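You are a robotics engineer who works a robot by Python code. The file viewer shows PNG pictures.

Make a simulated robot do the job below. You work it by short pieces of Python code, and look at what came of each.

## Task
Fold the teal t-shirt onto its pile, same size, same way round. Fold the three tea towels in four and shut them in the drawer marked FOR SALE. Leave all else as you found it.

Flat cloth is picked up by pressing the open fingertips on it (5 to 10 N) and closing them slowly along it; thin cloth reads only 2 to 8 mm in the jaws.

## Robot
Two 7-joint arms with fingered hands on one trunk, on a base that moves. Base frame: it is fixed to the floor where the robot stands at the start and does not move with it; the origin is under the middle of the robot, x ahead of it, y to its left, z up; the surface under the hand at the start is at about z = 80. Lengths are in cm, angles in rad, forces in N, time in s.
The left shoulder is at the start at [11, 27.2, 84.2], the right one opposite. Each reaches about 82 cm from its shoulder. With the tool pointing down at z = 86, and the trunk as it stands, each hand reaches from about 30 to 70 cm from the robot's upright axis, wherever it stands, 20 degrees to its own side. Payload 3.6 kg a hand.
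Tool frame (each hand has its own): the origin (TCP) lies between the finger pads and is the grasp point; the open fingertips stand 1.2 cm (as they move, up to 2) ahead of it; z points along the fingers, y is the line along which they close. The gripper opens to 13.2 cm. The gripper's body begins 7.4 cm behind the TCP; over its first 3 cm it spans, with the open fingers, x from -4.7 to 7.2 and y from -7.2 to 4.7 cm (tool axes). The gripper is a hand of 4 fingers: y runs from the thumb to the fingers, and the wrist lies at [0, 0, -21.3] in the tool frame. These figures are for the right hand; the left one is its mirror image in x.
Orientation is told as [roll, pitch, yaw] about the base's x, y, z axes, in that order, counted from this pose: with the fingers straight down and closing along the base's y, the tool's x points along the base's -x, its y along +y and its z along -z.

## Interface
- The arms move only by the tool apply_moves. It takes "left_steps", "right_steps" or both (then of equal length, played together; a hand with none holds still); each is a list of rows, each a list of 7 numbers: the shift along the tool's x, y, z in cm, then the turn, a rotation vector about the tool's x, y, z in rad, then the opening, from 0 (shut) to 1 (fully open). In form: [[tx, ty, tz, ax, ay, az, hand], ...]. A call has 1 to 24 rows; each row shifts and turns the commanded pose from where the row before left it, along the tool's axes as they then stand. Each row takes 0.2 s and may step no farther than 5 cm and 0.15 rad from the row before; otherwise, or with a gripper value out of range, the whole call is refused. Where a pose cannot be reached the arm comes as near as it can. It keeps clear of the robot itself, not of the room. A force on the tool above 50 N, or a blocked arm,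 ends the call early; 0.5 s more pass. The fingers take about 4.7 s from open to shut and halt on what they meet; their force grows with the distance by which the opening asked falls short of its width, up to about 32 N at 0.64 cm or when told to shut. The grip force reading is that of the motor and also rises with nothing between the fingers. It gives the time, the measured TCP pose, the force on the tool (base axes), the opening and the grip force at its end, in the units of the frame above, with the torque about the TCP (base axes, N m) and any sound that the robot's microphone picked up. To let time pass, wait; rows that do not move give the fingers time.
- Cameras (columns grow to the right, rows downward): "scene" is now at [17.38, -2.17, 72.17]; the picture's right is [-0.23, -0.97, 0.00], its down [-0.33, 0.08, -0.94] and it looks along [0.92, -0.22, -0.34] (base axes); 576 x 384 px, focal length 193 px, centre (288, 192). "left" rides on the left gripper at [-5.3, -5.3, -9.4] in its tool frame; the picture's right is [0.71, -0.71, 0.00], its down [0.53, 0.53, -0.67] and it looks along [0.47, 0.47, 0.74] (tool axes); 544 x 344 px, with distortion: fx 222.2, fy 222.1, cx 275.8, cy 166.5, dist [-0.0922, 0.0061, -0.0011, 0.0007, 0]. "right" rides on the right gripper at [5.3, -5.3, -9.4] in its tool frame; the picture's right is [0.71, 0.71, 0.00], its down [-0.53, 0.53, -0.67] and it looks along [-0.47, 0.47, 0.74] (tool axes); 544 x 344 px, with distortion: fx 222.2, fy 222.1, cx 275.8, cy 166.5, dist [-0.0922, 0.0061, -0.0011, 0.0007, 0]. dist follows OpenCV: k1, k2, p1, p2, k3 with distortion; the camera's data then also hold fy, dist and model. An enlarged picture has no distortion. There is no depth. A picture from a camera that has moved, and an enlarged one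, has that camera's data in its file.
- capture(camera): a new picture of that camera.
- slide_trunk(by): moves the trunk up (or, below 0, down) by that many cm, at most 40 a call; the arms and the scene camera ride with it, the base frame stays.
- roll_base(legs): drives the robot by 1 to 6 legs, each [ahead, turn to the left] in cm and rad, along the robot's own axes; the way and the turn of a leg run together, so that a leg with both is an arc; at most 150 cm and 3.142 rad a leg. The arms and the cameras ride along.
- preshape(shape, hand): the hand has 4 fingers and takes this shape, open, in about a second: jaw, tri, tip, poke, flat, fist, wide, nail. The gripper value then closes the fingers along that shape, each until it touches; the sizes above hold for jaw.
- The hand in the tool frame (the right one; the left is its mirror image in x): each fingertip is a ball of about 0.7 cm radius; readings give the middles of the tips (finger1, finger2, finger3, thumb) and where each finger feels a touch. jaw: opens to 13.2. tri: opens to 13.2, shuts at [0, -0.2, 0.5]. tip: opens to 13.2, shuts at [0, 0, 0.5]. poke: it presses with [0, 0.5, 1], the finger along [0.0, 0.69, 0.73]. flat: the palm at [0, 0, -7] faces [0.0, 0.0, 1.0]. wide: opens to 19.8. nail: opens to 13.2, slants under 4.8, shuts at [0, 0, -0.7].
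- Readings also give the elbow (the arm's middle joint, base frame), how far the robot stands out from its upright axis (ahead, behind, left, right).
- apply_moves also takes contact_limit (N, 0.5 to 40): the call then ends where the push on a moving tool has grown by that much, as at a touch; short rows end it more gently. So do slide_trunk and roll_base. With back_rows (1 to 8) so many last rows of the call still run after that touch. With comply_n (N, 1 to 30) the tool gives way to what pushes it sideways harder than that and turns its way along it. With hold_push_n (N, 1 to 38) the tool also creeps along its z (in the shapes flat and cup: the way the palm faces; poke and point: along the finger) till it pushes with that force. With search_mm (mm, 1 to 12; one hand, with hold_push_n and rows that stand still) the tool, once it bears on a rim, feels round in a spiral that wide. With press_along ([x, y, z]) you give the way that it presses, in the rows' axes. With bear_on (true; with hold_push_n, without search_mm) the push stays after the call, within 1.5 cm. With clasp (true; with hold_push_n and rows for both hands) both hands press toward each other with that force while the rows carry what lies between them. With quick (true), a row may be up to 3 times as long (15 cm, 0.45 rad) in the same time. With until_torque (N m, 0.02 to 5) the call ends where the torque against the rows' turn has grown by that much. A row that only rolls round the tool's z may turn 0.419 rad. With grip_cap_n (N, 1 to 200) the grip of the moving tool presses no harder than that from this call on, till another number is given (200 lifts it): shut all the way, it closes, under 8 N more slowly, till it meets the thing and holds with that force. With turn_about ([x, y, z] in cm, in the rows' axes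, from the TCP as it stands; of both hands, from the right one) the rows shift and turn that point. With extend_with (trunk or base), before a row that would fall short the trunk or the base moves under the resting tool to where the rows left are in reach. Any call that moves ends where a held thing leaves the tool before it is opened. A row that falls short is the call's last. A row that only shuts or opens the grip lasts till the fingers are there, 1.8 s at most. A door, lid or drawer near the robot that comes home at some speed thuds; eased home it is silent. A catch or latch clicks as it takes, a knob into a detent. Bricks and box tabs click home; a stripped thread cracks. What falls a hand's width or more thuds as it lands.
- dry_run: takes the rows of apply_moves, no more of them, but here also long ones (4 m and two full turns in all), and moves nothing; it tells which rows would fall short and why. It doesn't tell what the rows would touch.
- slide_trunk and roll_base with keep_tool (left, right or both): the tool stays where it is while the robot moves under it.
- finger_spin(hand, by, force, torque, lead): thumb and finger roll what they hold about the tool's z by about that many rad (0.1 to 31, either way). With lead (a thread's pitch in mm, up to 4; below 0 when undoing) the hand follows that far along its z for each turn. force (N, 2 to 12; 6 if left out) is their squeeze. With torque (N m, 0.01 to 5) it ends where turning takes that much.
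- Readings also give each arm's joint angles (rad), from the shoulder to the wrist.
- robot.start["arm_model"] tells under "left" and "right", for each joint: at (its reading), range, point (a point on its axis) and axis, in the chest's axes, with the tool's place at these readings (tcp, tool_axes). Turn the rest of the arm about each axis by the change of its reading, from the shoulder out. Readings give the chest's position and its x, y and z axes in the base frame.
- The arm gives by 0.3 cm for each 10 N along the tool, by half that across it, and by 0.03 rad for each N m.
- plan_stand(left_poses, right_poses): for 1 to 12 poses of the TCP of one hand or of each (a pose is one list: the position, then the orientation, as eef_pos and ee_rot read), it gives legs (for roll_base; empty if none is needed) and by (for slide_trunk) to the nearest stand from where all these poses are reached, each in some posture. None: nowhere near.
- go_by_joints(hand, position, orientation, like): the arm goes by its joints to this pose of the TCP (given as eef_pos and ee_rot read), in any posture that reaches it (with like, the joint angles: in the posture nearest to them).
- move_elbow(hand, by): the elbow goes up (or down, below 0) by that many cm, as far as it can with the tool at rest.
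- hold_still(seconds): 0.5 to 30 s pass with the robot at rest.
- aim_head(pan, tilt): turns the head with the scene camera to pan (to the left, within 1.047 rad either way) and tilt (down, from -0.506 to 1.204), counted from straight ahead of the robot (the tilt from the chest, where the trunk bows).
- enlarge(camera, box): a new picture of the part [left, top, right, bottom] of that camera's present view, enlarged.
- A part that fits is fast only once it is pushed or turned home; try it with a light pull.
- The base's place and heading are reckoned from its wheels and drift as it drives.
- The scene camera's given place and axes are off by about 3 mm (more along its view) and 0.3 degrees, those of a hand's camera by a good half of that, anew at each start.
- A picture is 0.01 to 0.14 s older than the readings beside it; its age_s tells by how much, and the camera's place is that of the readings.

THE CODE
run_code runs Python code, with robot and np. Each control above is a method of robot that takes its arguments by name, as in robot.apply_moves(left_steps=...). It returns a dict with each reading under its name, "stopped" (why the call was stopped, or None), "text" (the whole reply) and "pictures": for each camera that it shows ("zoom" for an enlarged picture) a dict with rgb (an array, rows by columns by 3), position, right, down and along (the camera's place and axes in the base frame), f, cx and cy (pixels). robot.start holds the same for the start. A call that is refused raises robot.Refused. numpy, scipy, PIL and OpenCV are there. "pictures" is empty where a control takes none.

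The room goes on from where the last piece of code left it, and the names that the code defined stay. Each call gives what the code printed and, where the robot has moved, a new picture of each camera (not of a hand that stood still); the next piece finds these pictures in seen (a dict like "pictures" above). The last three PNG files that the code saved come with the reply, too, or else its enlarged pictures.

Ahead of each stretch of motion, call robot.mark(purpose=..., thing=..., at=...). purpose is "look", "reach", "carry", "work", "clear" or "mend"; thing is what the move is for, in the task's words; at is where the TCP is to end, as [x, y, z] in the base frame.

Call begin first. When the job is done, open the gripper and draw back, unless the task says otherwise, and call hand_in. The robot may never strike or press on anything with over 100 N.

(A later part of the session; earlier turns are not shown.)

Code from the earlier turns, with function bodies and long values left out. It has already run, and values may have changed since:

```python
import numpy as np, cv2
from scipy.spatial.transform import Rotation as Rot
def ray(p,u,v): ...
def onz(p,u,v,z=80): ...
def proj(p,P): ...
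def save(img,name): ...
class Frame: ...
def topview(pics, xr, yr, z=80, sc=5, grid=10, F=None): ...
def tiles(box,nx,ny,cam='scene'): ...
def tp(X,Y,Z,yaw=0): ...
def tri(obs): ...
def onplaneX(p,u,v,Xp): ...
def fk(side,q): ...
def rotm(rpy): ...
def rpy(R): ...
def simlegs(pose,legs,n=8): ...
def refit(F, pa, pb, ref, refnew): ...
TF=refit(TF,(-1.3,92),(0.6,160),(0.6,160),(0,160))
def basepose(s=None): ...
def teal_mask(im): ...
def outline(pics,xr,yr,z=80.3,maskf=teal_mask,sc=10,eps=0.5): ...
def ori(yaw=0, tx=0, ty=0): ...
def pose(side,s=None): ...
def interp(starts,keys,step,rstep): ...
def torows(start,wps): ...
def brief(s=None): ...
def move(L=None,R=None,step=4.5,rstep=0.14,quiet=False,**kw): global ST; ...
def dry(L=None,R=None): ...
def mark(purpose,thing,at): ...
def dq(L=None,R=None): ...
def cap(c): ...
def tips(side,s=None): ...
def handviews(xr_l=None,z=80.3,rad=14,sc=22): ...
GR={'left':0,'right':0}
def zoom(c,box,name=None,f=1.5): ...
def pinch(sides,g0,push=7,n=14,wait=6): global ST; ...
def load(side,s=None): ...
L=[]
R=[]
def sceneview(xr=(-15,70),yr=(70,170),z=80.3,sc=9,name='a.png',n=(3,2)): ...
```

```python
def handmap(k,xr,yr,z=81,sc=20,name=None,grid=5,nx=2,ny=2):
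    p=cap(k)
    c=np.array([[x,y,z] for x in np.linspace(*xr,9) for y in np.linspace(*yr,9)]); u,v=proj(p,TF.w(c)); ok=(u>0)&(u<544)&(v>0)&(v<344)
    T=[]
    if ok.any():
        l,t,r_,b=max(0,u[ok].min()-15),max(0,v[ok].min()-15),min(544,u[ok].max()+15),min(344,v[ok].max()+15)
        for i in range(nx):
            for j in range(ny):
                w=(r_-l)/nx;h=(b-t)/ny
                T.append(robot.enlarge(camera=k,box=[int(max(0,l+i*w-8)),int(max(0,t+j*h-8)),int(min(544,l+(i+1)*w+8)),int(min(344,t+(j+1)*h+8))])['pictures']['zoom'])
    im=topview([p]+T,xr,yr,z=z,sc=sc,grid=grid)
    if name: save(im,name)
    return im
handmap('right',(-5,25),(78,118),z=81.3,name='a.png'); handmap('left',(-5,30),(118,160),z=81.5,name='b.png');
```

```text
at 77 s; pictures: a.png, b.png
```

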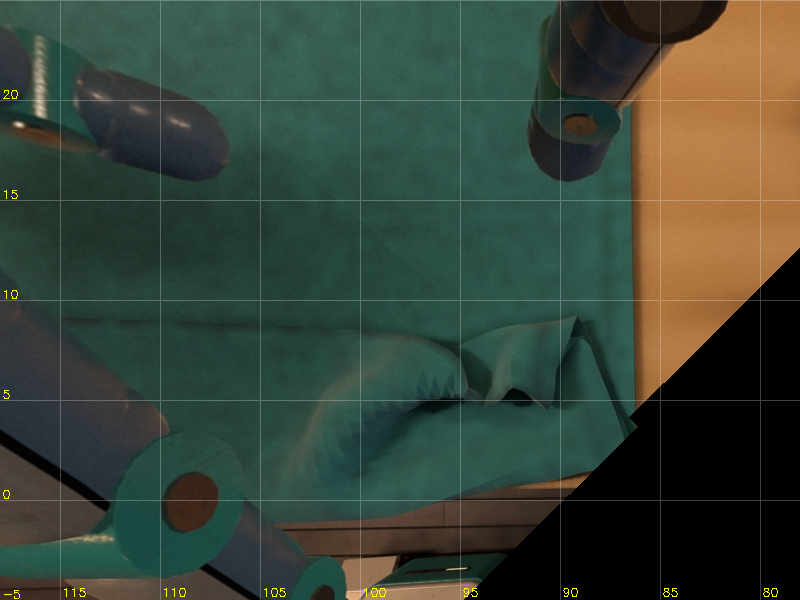

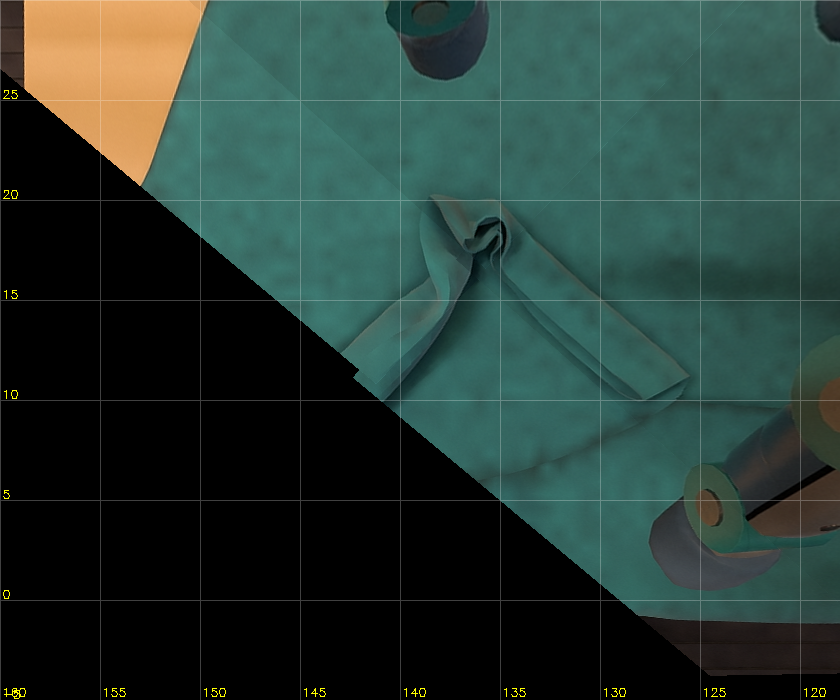

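```python
L=[([10,135.5,86],ori(-180,7),.18),([10,135.5,82.3],ori(-180,7),.18)]
R=[([3,94,86],ori(0,0),.28),([3,94,82.3],ori(0,0),.28)]
L2=[([10+7.5*a,135.5,82.2],ori(-180,7),.18+.8*a) for a in np.linspace(0,1,19)[1:]]
R2=[([3+11.5*a,94-1.5*a,82.1],ori(0,0),.28+.15*a) for a in np.linspace(0,1,19)[1:]]
print(dq(L+L2[-1:],R+R2[-1:]))
mark('work','teal t-shirt, smooth the near flap',R2[-1][0])
move(L,R,step=2.2,contact_limit=None) if False else move(L,R,step=2.2)
move(L2,R2)
move([([17,135.5,90],ori(-180,7),.6),([15,135.5,96],ori(-180,7),.4)],[([15,92,90],ori(0,0),.4),([15,91,96],ori(0,0),.4)],quiet=True)
V=sceneview(z=80.6)
zoom('scene',[380,130,500,210],'b.png'); zoom('scene',[145,110,305,205],'c.png');
```

```text
left hand would fall short: row 3 (row 3: the arm is stretched; short by 1.7 cm and 0.0 rad; the last pose is in reach with the trunk moved by -10.0 cm; with extend_with the robot looks for a place from which the rows are in reach)
L [  9.94 135.54  82.22] z [ 0.12  0.   -0.99] y [ 0. -1.  0.] F [ 0.04  0.22 -0.1 ] w 2.39 gf 0.1 q [ 1.34  0.45 -1.32  1.06  1.34 -1.32 -0.73]
R [ 3.02 94.01 82.26] z [-0.   -0.01 -1.  ] y [-0.01  1.   -0.  ] F [ 0.52 -0.14  0.1 ] w 3.69 gf 0.1 q [ 1.21  1.02 -1.36  1.6   1.47 -1.31 -0.69]
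base [-47.6  120.88   0.05] chest z 113.83 t 79.1 stopped None
   > left joints allow a turn about the tool's z of: [2.269, -3.84]
   > right joints allow a turn about the tool's z of: [3.665, -2.269]
L [ 16.04 135.58  82.22] z [ 0.13  0.01 -0.99] y [ 0.   -1.   -0.01] F [ 0.2  0.1 -0.4] w 11.67 gf 0.2 q [ 1.45  0.07 -1.22  0.19  1.39 -1.26 -1.23]
R [13.26 92.7  82.09] z [ 0.  0. -1.] y [0. 1. 0.] F [-0.16 -0.38  0.2 ] w 5.28 gf 0.0 q [ 1.26  0.76 -1.31  0.97  1.54 -1.34 -1.07]
base [-47.6  120.88   0.05] chest z 113.93 t 82.8 stopped None
   > left hand out of reach, approached as far as the arm can: row 16 (row 16: the arm is stretched; short by 0.4 cm and 0.0 rad)
   > left joints allow a turn about the tool's z of: [1.745, -4.189]
   > right joints allow a turn about the tool's z of: [4.014, -1.92]
at 84 s; pictures: scene, right, left, a.png, b.png, c.png
```

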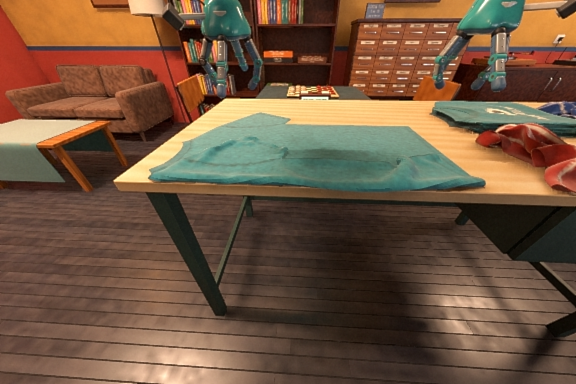

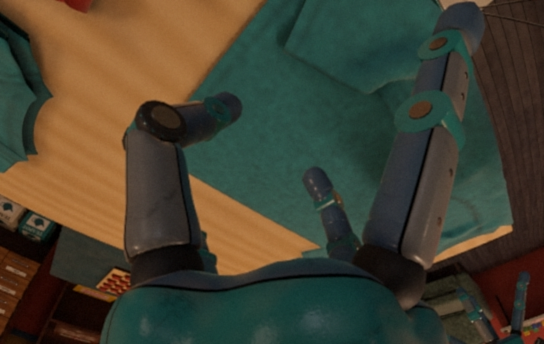

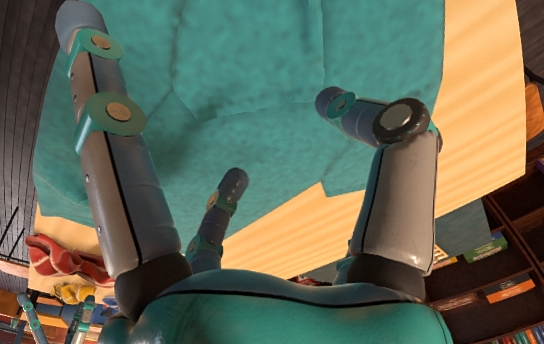

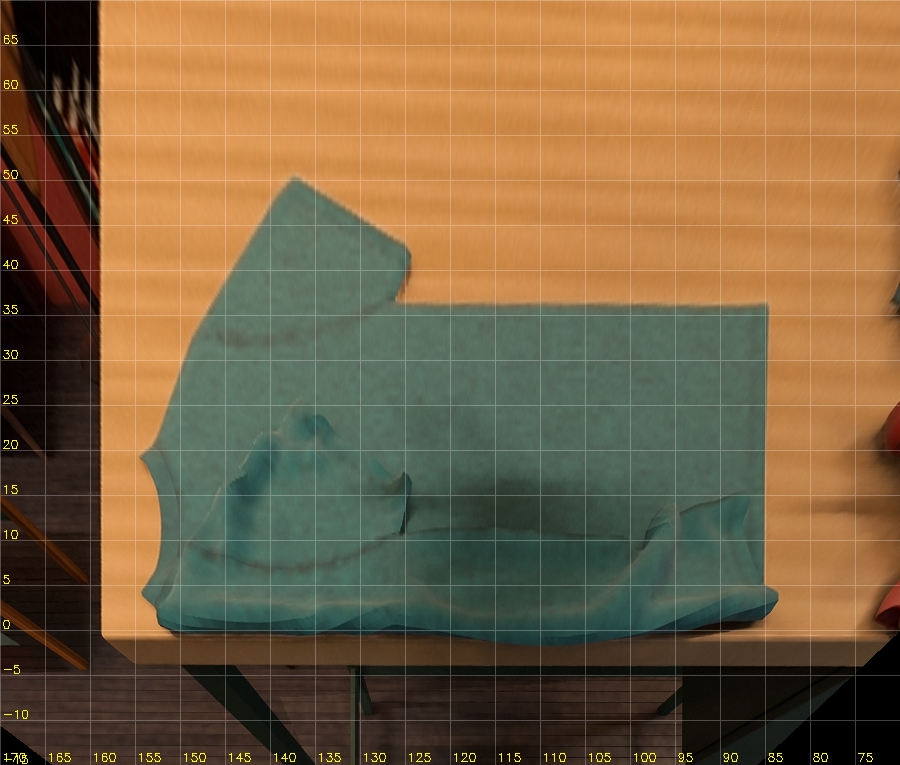

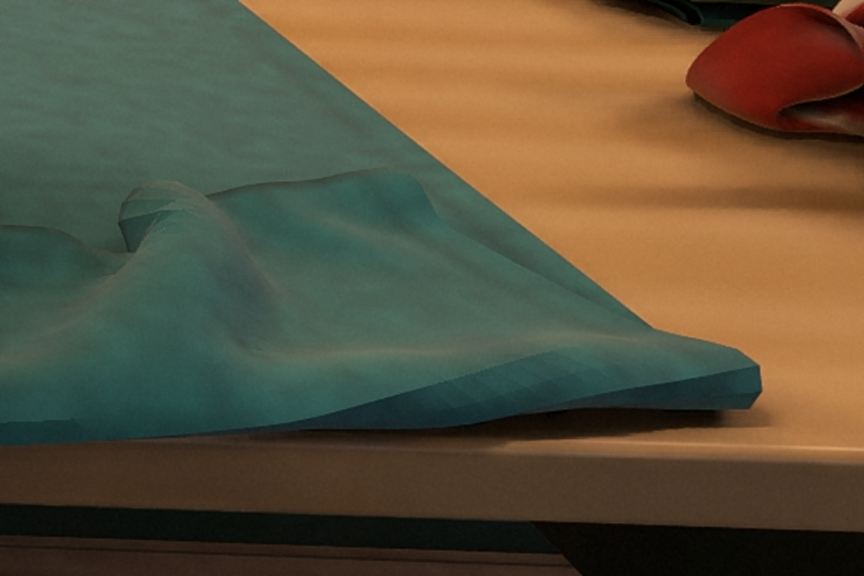

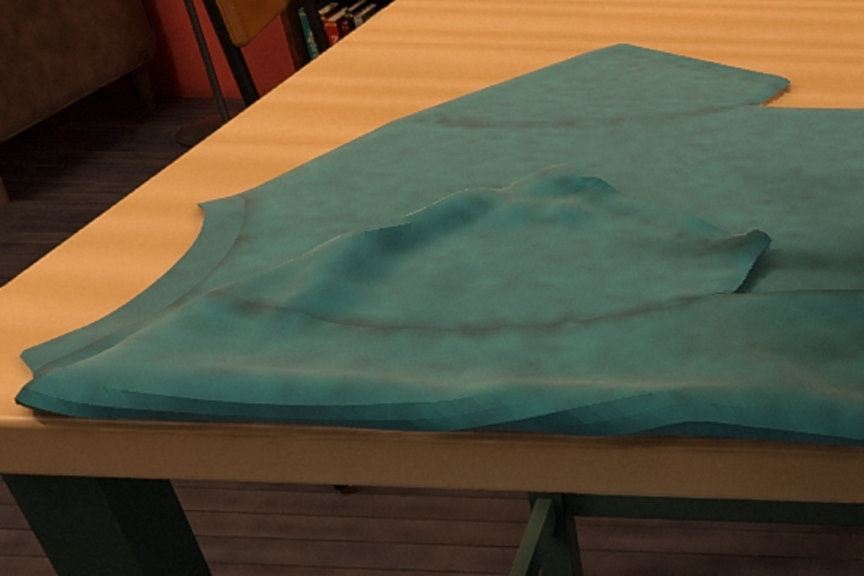

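```python
legs=[[8,-0.38],[21.3,0.07]]
print(simlegs(basepose(),legs)[-1])
mark('reach','teal t-shirt far sleeve and hem corner',[35,88,82])
ST=robot.roll_base(legs=legs); brief()
V=sceneview(z=80.3)
```

```text
[-19.33 113.66  -0.26]
L [ 44.66 108.44  95.99] z [ 0.11 -0.04 -0.99] y [-0.31 -0.95  0.  ] F [ 0.1 -0.2 -0.5] w 5.28 gf 0.0 q [ 1.59  0.38 -1.23  0.73  1.48 -1.51 -0.96]
R [30.82 66.02 96.04] z [-0. -0. -1.] y [ 0.31  0.95 -0.  ] F [ 0.46 -0.22  0.2 ] w 5.21 gf 0.0 q [ 1.48  0.84 -1.28  0.92  1.63 -1.58 -1.13]
base [-19.43 114.11  -0.26] chest z 113.75 t 87.7 stopped None
at 88 s; pictures: scene, right, left, a.png
```

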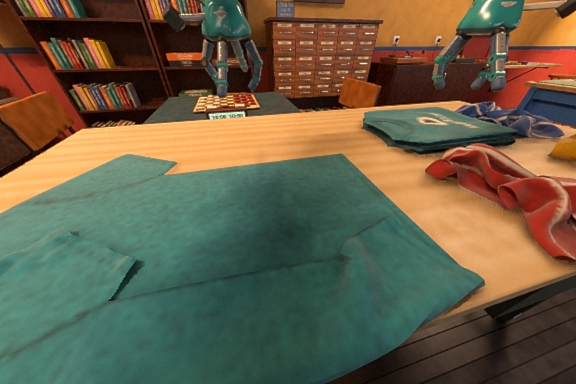

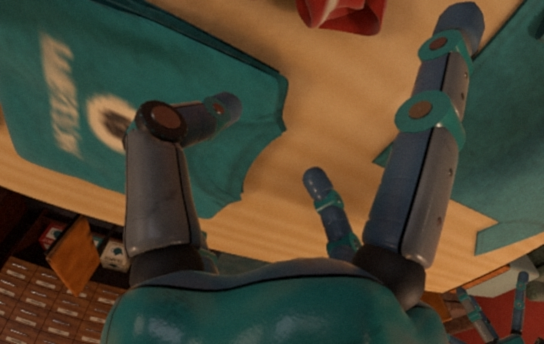

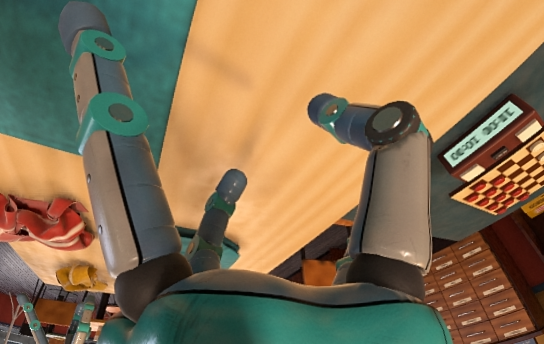

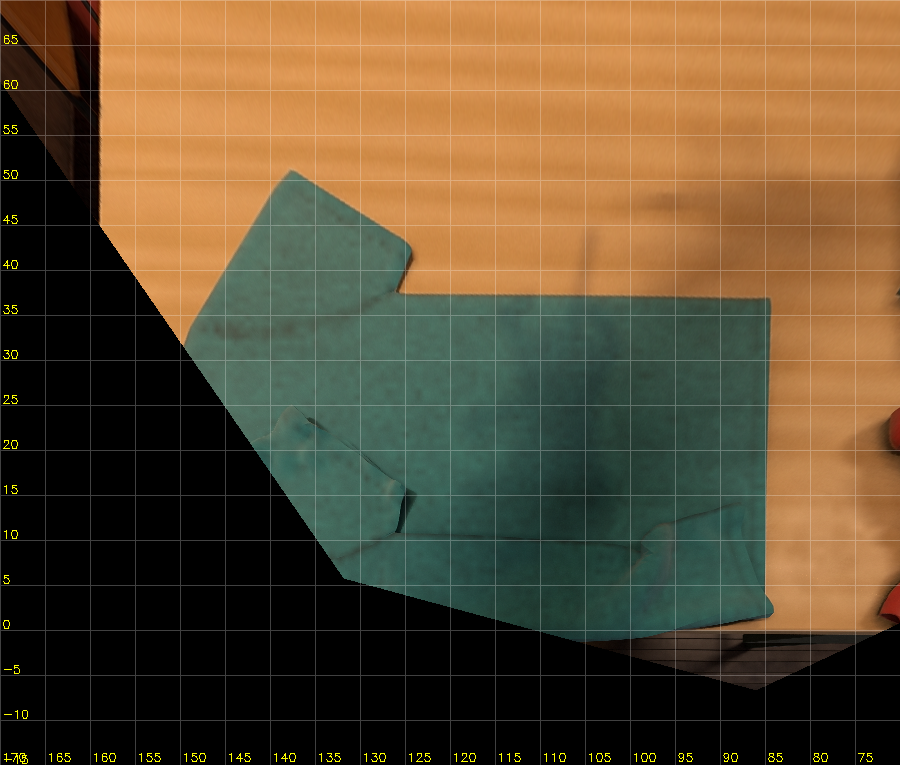

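```python
for X in (47.6,46,44.5):
    print(X,dq(L=[([X-2,134.3,88],ori(-120),.22),([X,134.3,81.4],ori(-120),.22)],R=[([34,88.5,88],ori(-90),.22),([35.85,88.5,81.2],ori(-90),.22)]))
```

```text
47.6 every row is in reach
46 every row is in reach
44.5 every row is in reach
at 88 s; pictures: scene
```

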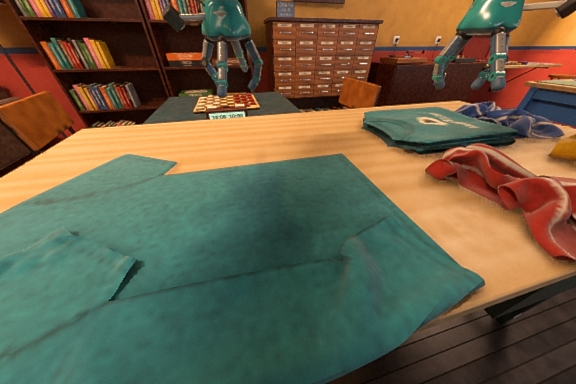

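```python
move(L=[([46,130,90],ori(-128),.23),([47.4,134.3,85],ori(-120),.23)],R=[([34,85,91],ori(-75),.23),([35.85,88.5,85],ori(-90),.23)])
save(handviews(z=80.2,rad=10,sc=30),'a.png')
```

```text
L [ 47.53 134.24  84.92] z [ 0. -0. -1.] y [ 0.87 -0.5   0.  ] F [ 0.26 -0.32 -0.4 ] w 3.0 gf 0.0 q [ 1.23  0.85 -1.17  0.96  1.48 -1.44  0.08]
R [35.81 88.5  84.96] z [ 0. -0. -1.] y [ 1. -0.  0.] F [-0.  -0.5  0.1] w 3.0 gf 0.0 q [ 1.45  0.29 -1.32  0.69  1.51 -1.42  0.41]
base [-19.44 114.1   -0.26] chest z 113.83 t 91.0 stopped None
   > left joints allow a turn about the tool's z of: [2.967, -2.967]
   > right joints allow a turn about the tool's z of: [2.618, -3.316]
at 91 s; pictures: scene, right, left, a.png
```

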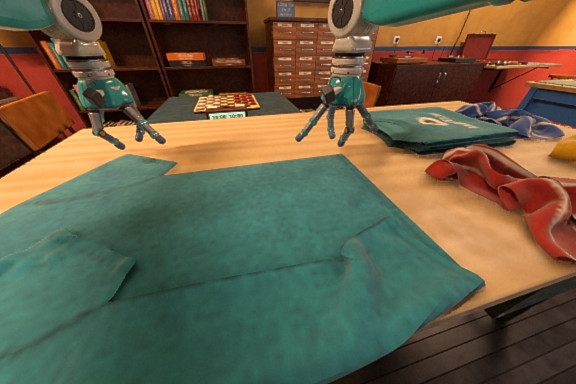

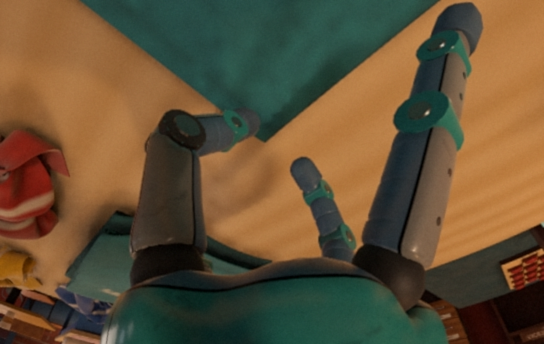

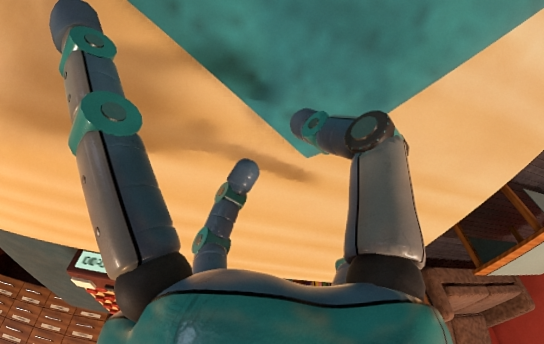

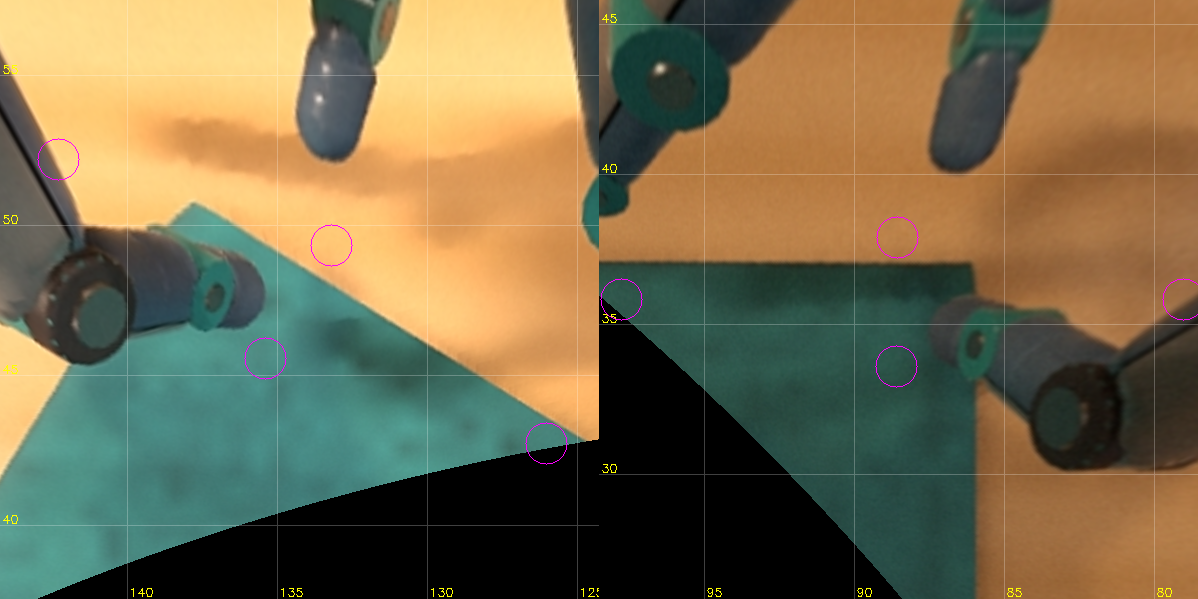

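```python
def rx(R,a): return R@Rot.from_rotvec([a,0,0]).as_matrix()
def still(g,n=2): return [[0,0,0,0,0,0,float(g)]]*n
BIAS={}
def tare(sides):
    for k in sides: BIAS[k]=(np.array(ST[k+'_contact_force']),np.array(ST[k+'_wrist_torque']))
def load(side,s=None):
    s=s or ST; R=rotm(s[side+'_ee_rot']); b=BIAS.get(side,(0,0))
    F=R.T@(np.array(s[side+'_contact_force'])-b[0]); M=R.T@(np.array(s[side+'_wrist_torque'])-b[1])*100
    fz=F[2] if abs(F[2])>.5 else -.5
    return -F[2],(M[0]+1.2*F[1])/fz,(-M[1]+1.2*F[0])/fz
def press(sides,push=7,rows=5,level=2):
    global ST
    ST=robot.apply_moves(**{k+'_steps':still(GR[k],rows) for k in sides},hold_push_n=push)
    for it in range(level+1):
        cmd={};need=False
        for k in sides:
            f,y,x=load(k); h=GR[k]*6.6+.7
            print(' press',k,'f %.1f y %.2f x %.2f h %.1f z %.2f'%(f,y,x,h,pose(k)[0][2]))
            a=0;dz=0
            if f<push-2.5: dz=min(.25,(push-f)*.04); need=True
            if f>2 and abs(y)>.55*h: a=-np.sign(y)*(.045/h+.006); dz+=abs(a)*h*.6; need=True
            cmd[k+'_steps']=[[0,0,float(dz),float(a),0,0,float(GR[k])]]+still(GR[k],1)
        if not need or it==level: break
        ST=robot.apply_moves(**cmd)
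def shut(sides):
    global ST
    n=2 if max(GR[k] for k in sides)<.35 else 3
    ST=robot.apply_moves(**{k+'_steps':still(0,n) for k in sides})
    for k in sides: GR[k]=0
    brief()
    for k in sides: print(k,ST[k+'_fingertips'])
move(L=[([47.2,134.4,81.9],rx(ori(-120),.035),.23)],R=[([35.85,88.5,81.7],rx(ori(-90),.035),.23)],step=1.6,quiet=True)
tare(['left','right'])
press(['left','right'])
```

```text
press left f 7.1 y -0.79 x 0.16 h 2.2 z 81.35
 press right f 8.0 y 0.19 x -0.30 h 2.2 z 80.93
at 94 s; pictures: scene, right, left
```

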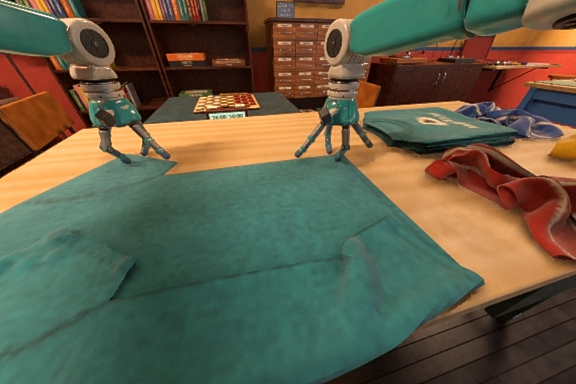

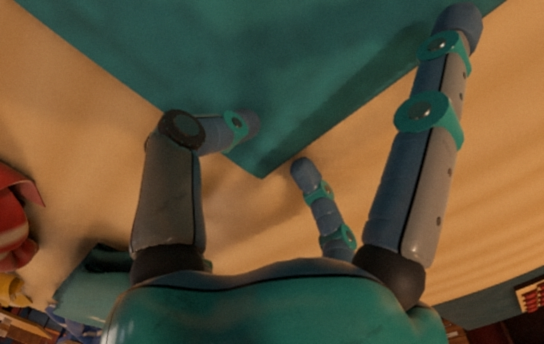

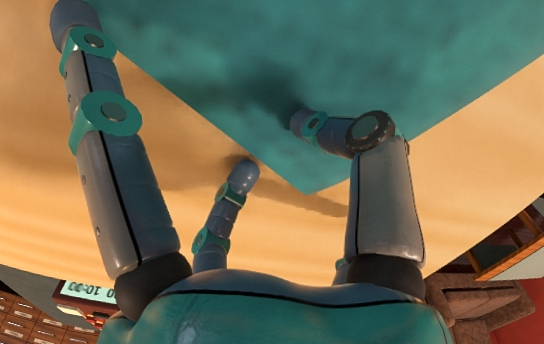

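```python
shut(['left','right'])
mark('work','teal t-shirt far side fold',[20,88.5,83])
move(L=[([46.8,134.5,84.5],ori(-120,3),0)],R=[([35.4,88.5,83.5],ori(-90,5),0)],step=1)
zoom('left',[180,80,400,230],'a.png');zoom('right',[160,80,380,230],'b.png');
```

```text
L [ 47.21 134.38  81.38] z [-0.03  0.01 -1.  ] y [ 0.87 -0.5  -0.03] F [ 1.41 -0.95  6.9 ] w 0.27 gf 32.2 q [ 1.21  0.8  -1.22  0.87  1.5  -1.39  0.04]
R [35.94 88.47 80.93] z [-0.03  0.01 -1.  ] y [ 1.    0.   -0.03] F [ 0.43 -0.58  7.3 ] w 0.65 gf 32.6 q [ 1.43  0.12 -1.3   0.35  1.51 -1.39  0.23]
base [-19.44 114.1   -0.26] chest z 113.74 t 96.9 stopped None
   > left_touch: [-, [-0.13, -0.01, 1.28], -, -]
   > right_touch: [-, [-0.15, -0.02, 1.24], -, -]
   > left joints allow a turn about the tool's z of: [2.967, -2.967]
   > right joints allow a turn about the tool's z of: [2.793, -3.142]
left [[-8.56, -0.04, -0.07], [0.0, -0.05, 0.59], [8.24, 0.05, 0.14], [-0.11, -1.17, 0.36]]
right [[8.16, 0.01, 0.13], [0.01, 0.06, 0.47], [-8.35, 0.0, -0.03], [-0.06, -1.26, 0.29]]
L [ 46.69 134.6   84.07] z [ 0.05  0.01 -1.  ] y [ 0.86 -0.5   0.04] F [ 0.16 -0.12  0.1 ] w 0.27 gf 31.8 q [ 1.2   0.92 -1.2   1.1   1.46 -1.38  0.16]
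R [35.36 88.57 83.12] z [ 0.08 -0.   -1.  ] y [ 1.   -0.    0.08] F [ 0.48 -0.36 -0.1 ] w 0.65 gf 32.6 q [ 1.39  0.37 -1.32  0.9   1.43 -1.33  0.53]
base [-19.43 114.11  -0.26] chest z 113.7 t 98.3 stopped None
   > left joints allow a turn about the tool's z of: [3.142, -2.793]
   > right joints allow a turn about the tool's z of: [2.443, -3.491]
at 99 s; pictures: scene, right, left, a.png, b.png
```

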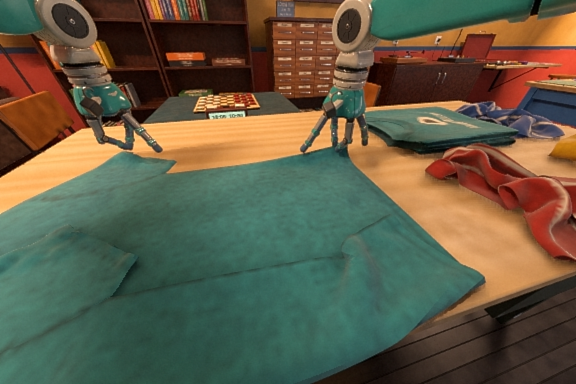

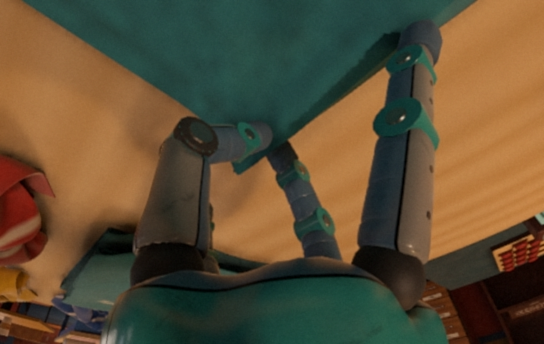

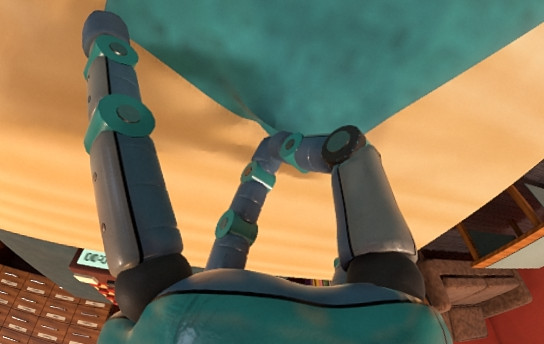

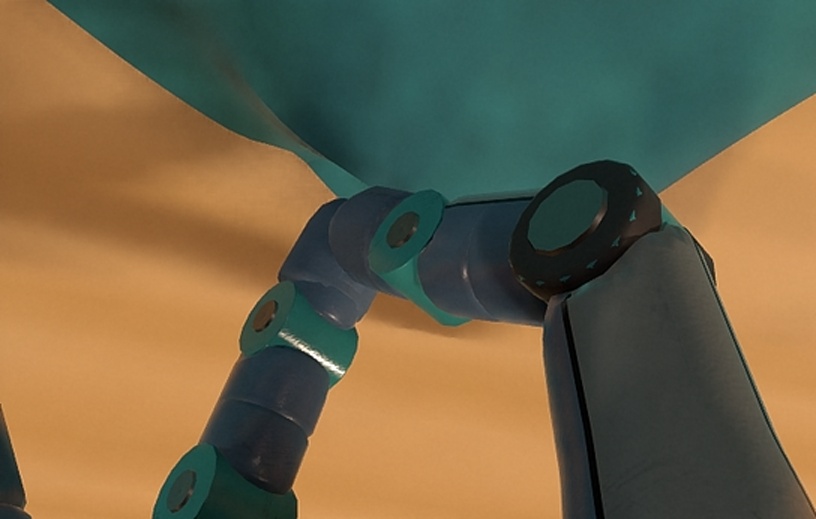

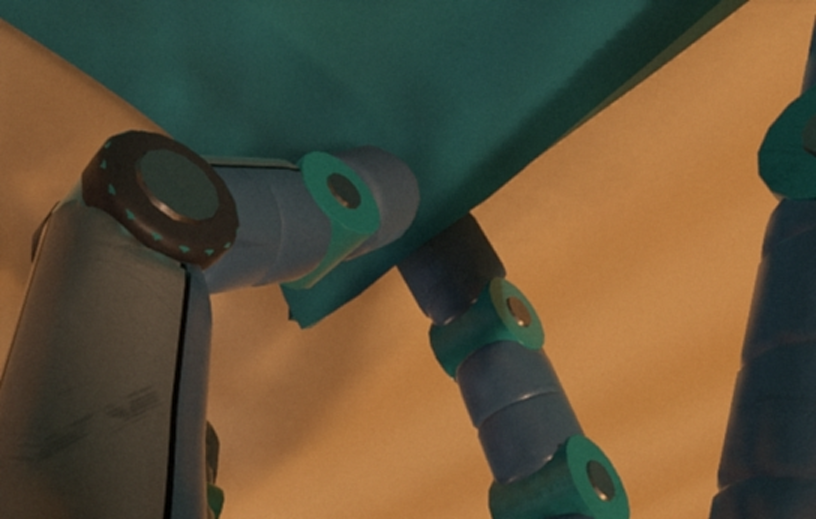

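```python
zoom('scene',[70,110,190,190],'a.png');zoom('scene',[270,110,390,190],'b.png'); save(handviews(z=80.2,rad=10,sc=30),'c.png')
```

```text
at 99 s; pictures: a.png, b.png, c.png
```

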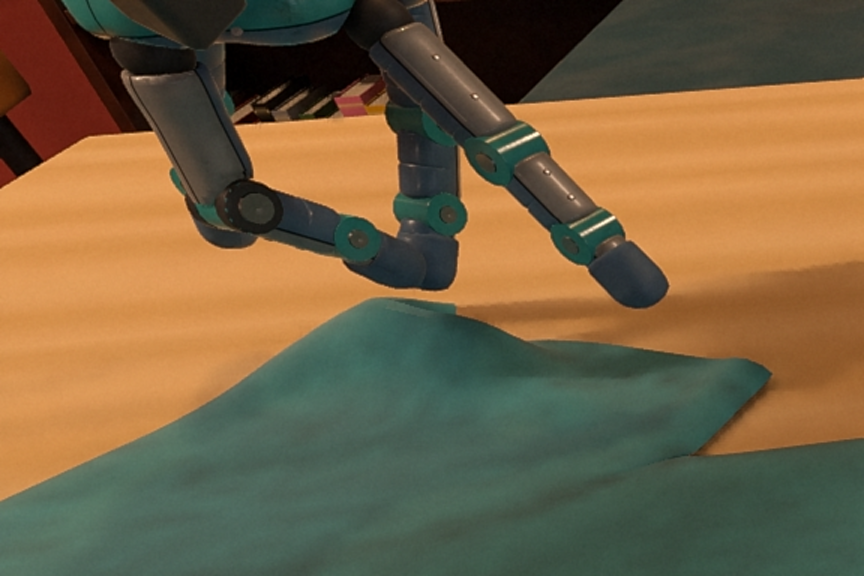

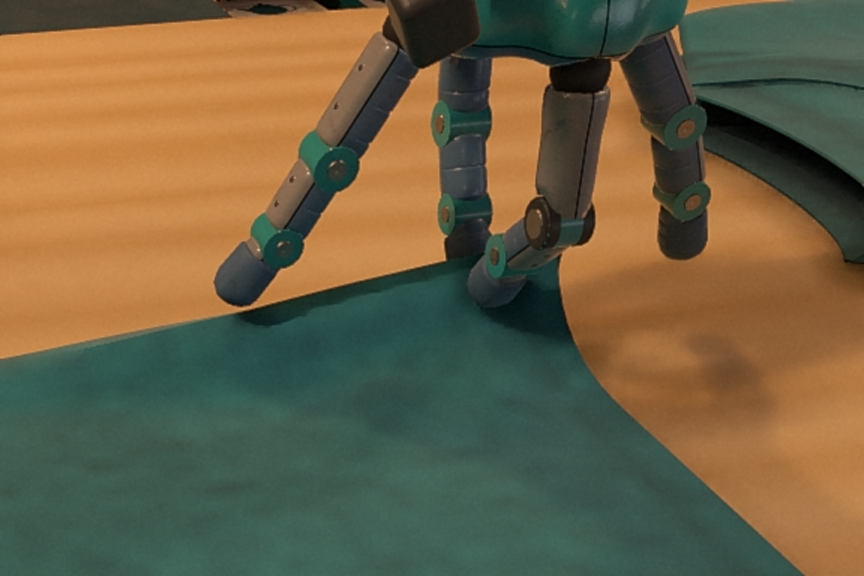

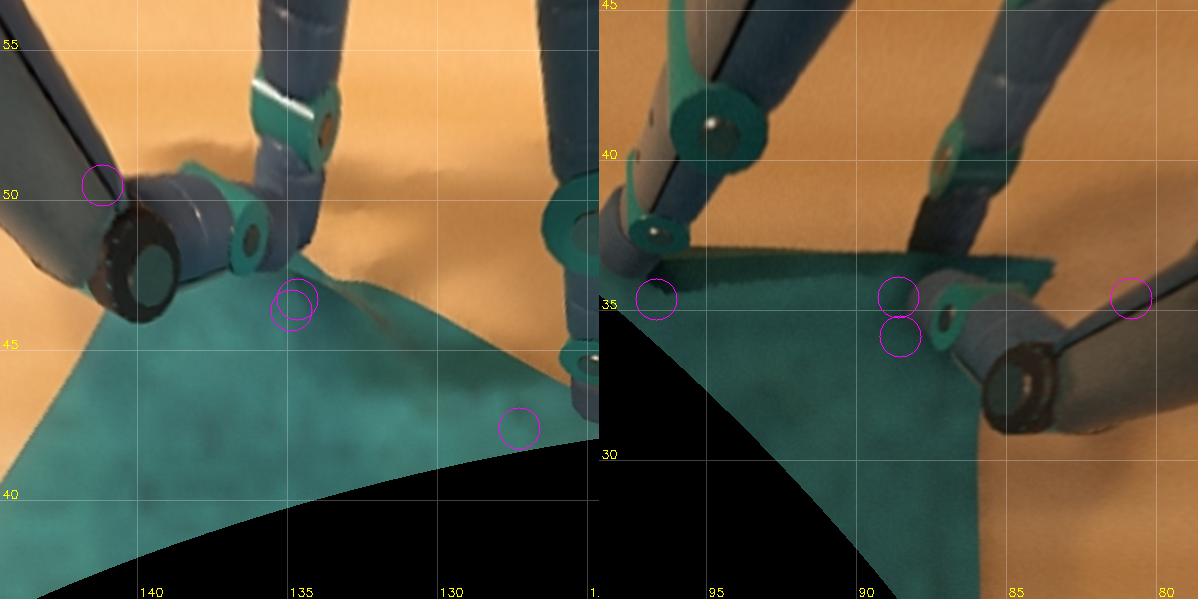

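```python
mark('mend','teal t-shirt far sleeve',[46,135,81.3])
move(L=[([46,135.2,84.3],ori(-120,0),.42)],quiet=True)
ST=robot.apply_moves(left_steps=still(.42,1))
save(handviews(z=80.2,rad=10,sc=30),'c.png')
```

```text
at 100 s; pictures: scene, left, c.png
```

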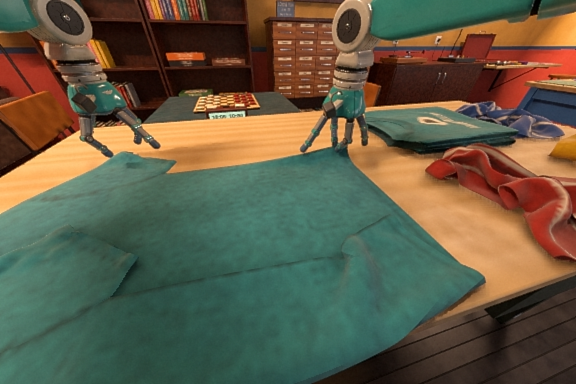

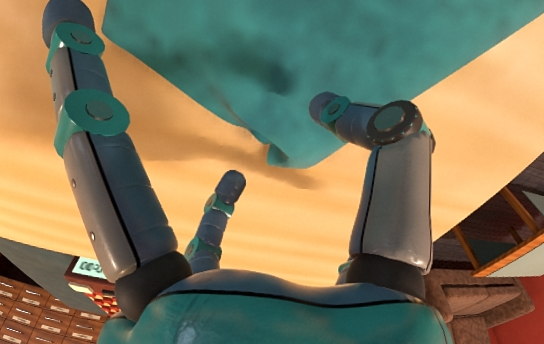

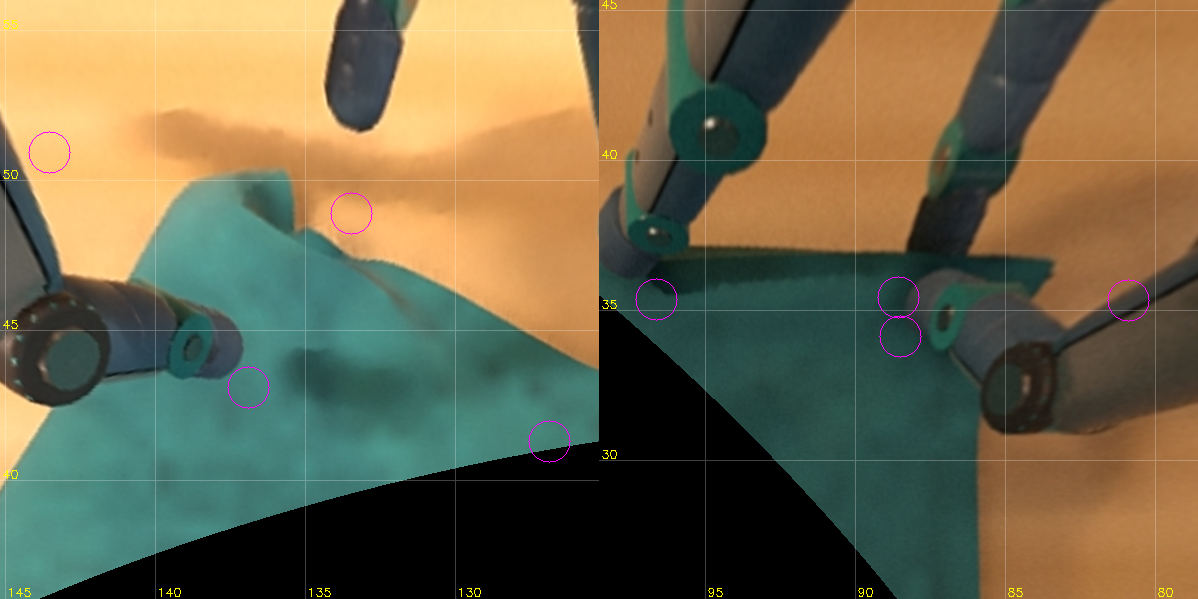

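```python
move(L=[([45.8,135.3,81.9],rx(ori(-120),.025),.42)],step=1.3,quiet=True)
tare(['left']); press(['left']); shut(['left'])
move(L=[([45.3,135.4,85],ori(-120,3),0)],step=1)
zoom('left',[180,80,400,230],'a.png');zoom('scene',[70,110,190,190],'b.png');
```

```text
press left f 8.9 y 0.52 x -0.50 h 3.5 z 81.34
L [ 45.76 135.32  81.18] z [-0.02  0.01 -1.  ] y [ 0.87 -0.49 -0.03] F [-0.79  0.61  4.9 ] w 1.18 gf 32.4 q [ 1.17  0.87 -1.2   1.01  1.48 -1.39  0.11]
R [35.28 88.57 83.15] z [ 0.08 -0.   -1.  ] y [ 1.   -0.    0.08] F [ 0.4 -0.3  0.1] w 0.65 gf 31.8 q [ 1.39  0.38 -1.32  0.9   1.43 -1.33  0.53]
base [-19.44 114.1   -0.26] chest z 113.73 t 106.1 stopped None
   > left_touch: [-, [-0.22, -0.4, 1.11], -, -]
   > left joints allow a turn about the tool's z of: [2.967, -2.793]
left [[-7.98, 0.04, 0.2], [0.06, -0.38, 0.36], [8.02, 0.0, 0.24], [0.01, -1.66, 0.18]]
L [ 45.35 135.4   84.78] z [ 0.05  0.   -1.  ] y [ 0.86 -0.5   0.04] F [ 0.36 -0.02 -0.3 ] w 1.14 gf 32.4 q [ 1.18  0.98 -1.18  1.22  1.45 -1.39  0.21]
R [35.33 88.58 83.13] z [ 0.08 -0.   -1.  ] y [ 1.   -0.    0.08] F [ 0.24 -0.18 -0.2 ] w 0.65 gf 32.4 q [ 1.39  0.38 -1.32  0.9   1.43 -1.33  0.53]
base [-19.43 114.11  -0.26] chest z 113.7 t 107.5 stopped None
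   > left joints allow a turn about the tool's z of: [3.142, -2.793]
at 108 s; pictures: scene, left, a.png, b.png
```

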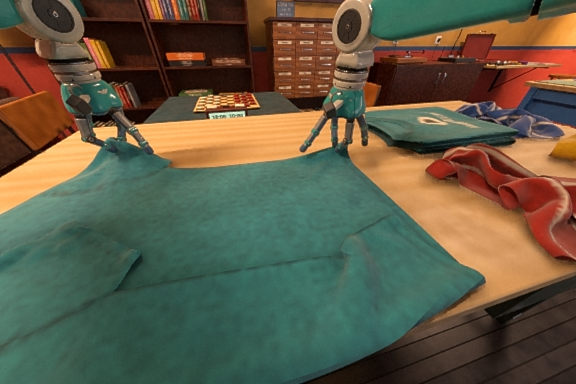

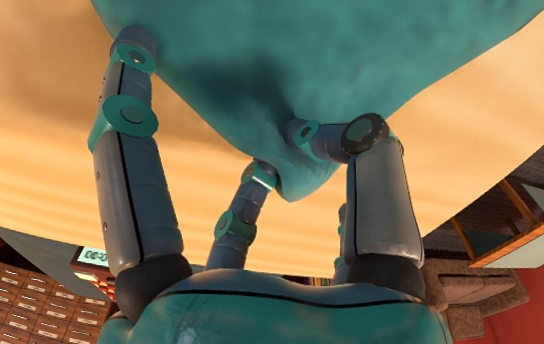

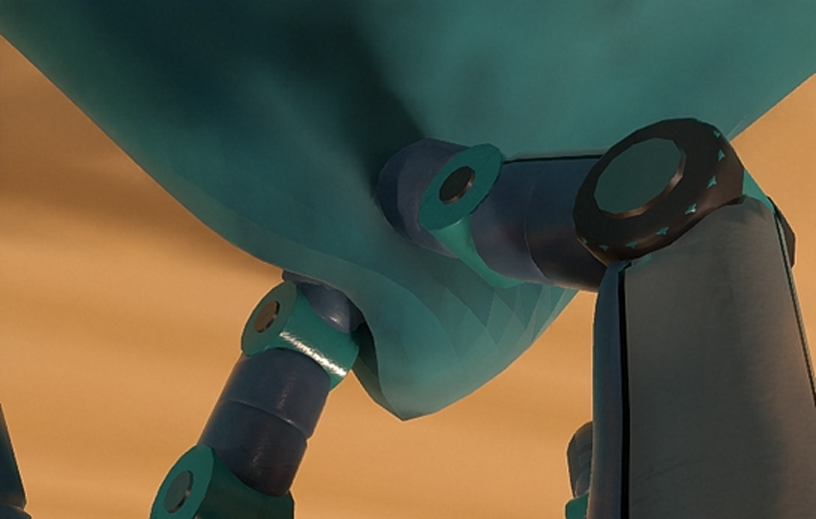

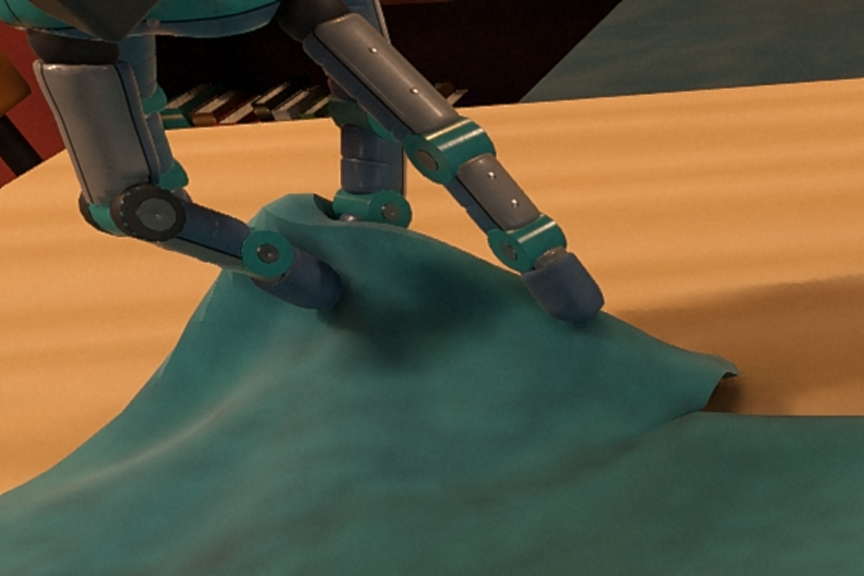

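```python
V=sceneview(z=80.3,xr=(-10,60),yr=(75,160),sc=11)
```

```text
at 108 s; pictures: a.png
```

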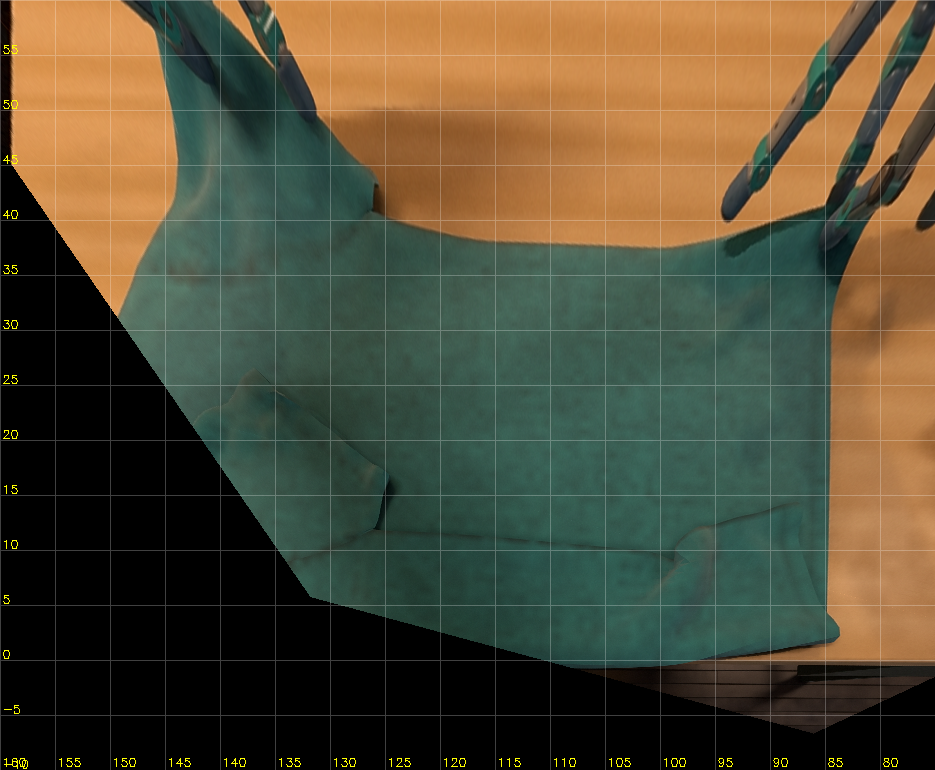

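```python
L=[];R=[]
for a in np.linspace(0,1,9)[1:]:
    th=np.radians(15+a*145)
    L.append(([29.3+16*np.cos(th)*(1 if th<np.pi/2 else .9),135.4+1.2*a,81+12.5*np.sin(th)+.3*(1-a)],ori(-120+20*a,3+17*a),0))
    R.append(([28.2+7.2*np.cos(th)*(1 if th<np.pi/2 else .9),88.5,81+6*np.sin(th)+.6+.5*a],ori(-90,5+27*a),0))
for l,r_ in zip(L,R): print(np.array(l[0]),np.array(r_[0]))
t=dq(L,R); print(t)
if 'every row' in t:
    mark('work','teal t-shirt far side fold',R[-1][0])
    move(L,R,step=3)
    V=sceneview(z=80.6,xr=(-10,60),yr=(75,160),sc=11)
```

```text
[ 42.7  135.55  88.09] [34.23 88.5  84.94]
[ 39.31 135.7   90.97] [32.71 88.5  86.4 ]
[ 34.94 135.85  92.89] [30.74 88.5  87.4 ]
[ 30.   136.    93.64] [28.51 88.5  87.84]
[ 25.42 136.15  93.15] [26.45 88.5  87.69]
[ 21.3  136.3   91.47] [24.6  88.5  86.96]
[ 17.97 136.45  88.75] [23.1  88.5  85.74]
[ 15.77 136.6   85.28] [22.11 88.5  84.15]
left hand would fall short: row 6, 7, 8 (row 6: joint 4 at its end (1 is at the shoulder); short by 0.6 cm and 0.0 rad; the last pose is in reach with the trunk moved by 10.0 cm; with extend_with the robot looks for a place from which the rows are in reach)
at 108 s; pictures: scene
```

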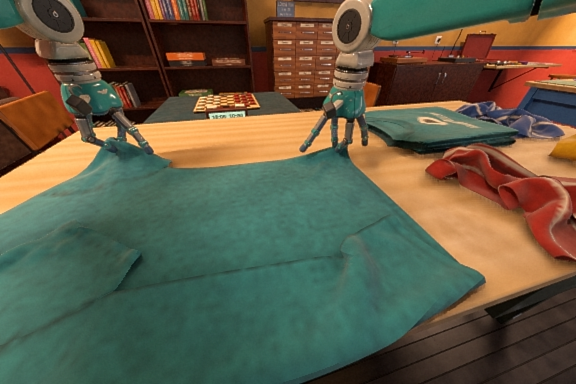

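```python
for lean in (12,8,4,0):
    L=[(l[0],ori(-120+20*a,lean*a),0) for l,a in zip(L,np.linspace(0,1,9)[1:])]
    t=dq(L,R); print(lean,t)
    if 'every row' in t: break
if 'every row' in t:
    mark('work','teal t-shirt far side fold',R[-1][0])
    move(L,R,step=3)
    V=sceneview(z=80.6,xr=(-10,60),yr=(75,160),sc=11)
```

```text
12 left hand would fall short: row 7, 8 (row 7: joint 4 at its end (1 is at the shoulder); short by 1.8 cm and 0.017 rad; another posture of the arm reaches the last pose; with extend_with the robot looks for a place from which the rows are in reach)
8 left hand would fall short: row 8 (row 8: joint 4, 6 at its end (1 is at the shoulder); short by 3.1 cm and 0.035 rad; another posture of the arm reaches the last pose; with extend_with the robot looks for a place from which the rows are in reach)
4 every row is in reach
L [ 15.8  136.72  85.23] z [ 0.07 -0.   -1.  ] y [ 0.98 -0.18  0.07] F [ 0.54 -0.28  0.  ] w 1.1 gf 32.2 q [ 0.33  1.15 -0.47  2.51  1.13 -1.78  1.22]
R [22.11 88.41 84.09] z [ 0.53 -0.   -0.85] y [ 0.85 -0.    0.53] F [ 0.52 -0.14 -0.1 ] w 0.65 gf 31.5 q [ 1.19  0.87 -1.42  2.09  0.69 -1.22  1.38]
base [-19.43 114.11  -0.26] chest z 113.72 t 111.3 stopped None
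   > left joints allow a turn about the tool's z of: [4.189, -1.92]
   > right joints allow a turn about the tool's z of: [2.967, -5.585]
at 112 s; pictures: scene, right, left, a.png
```

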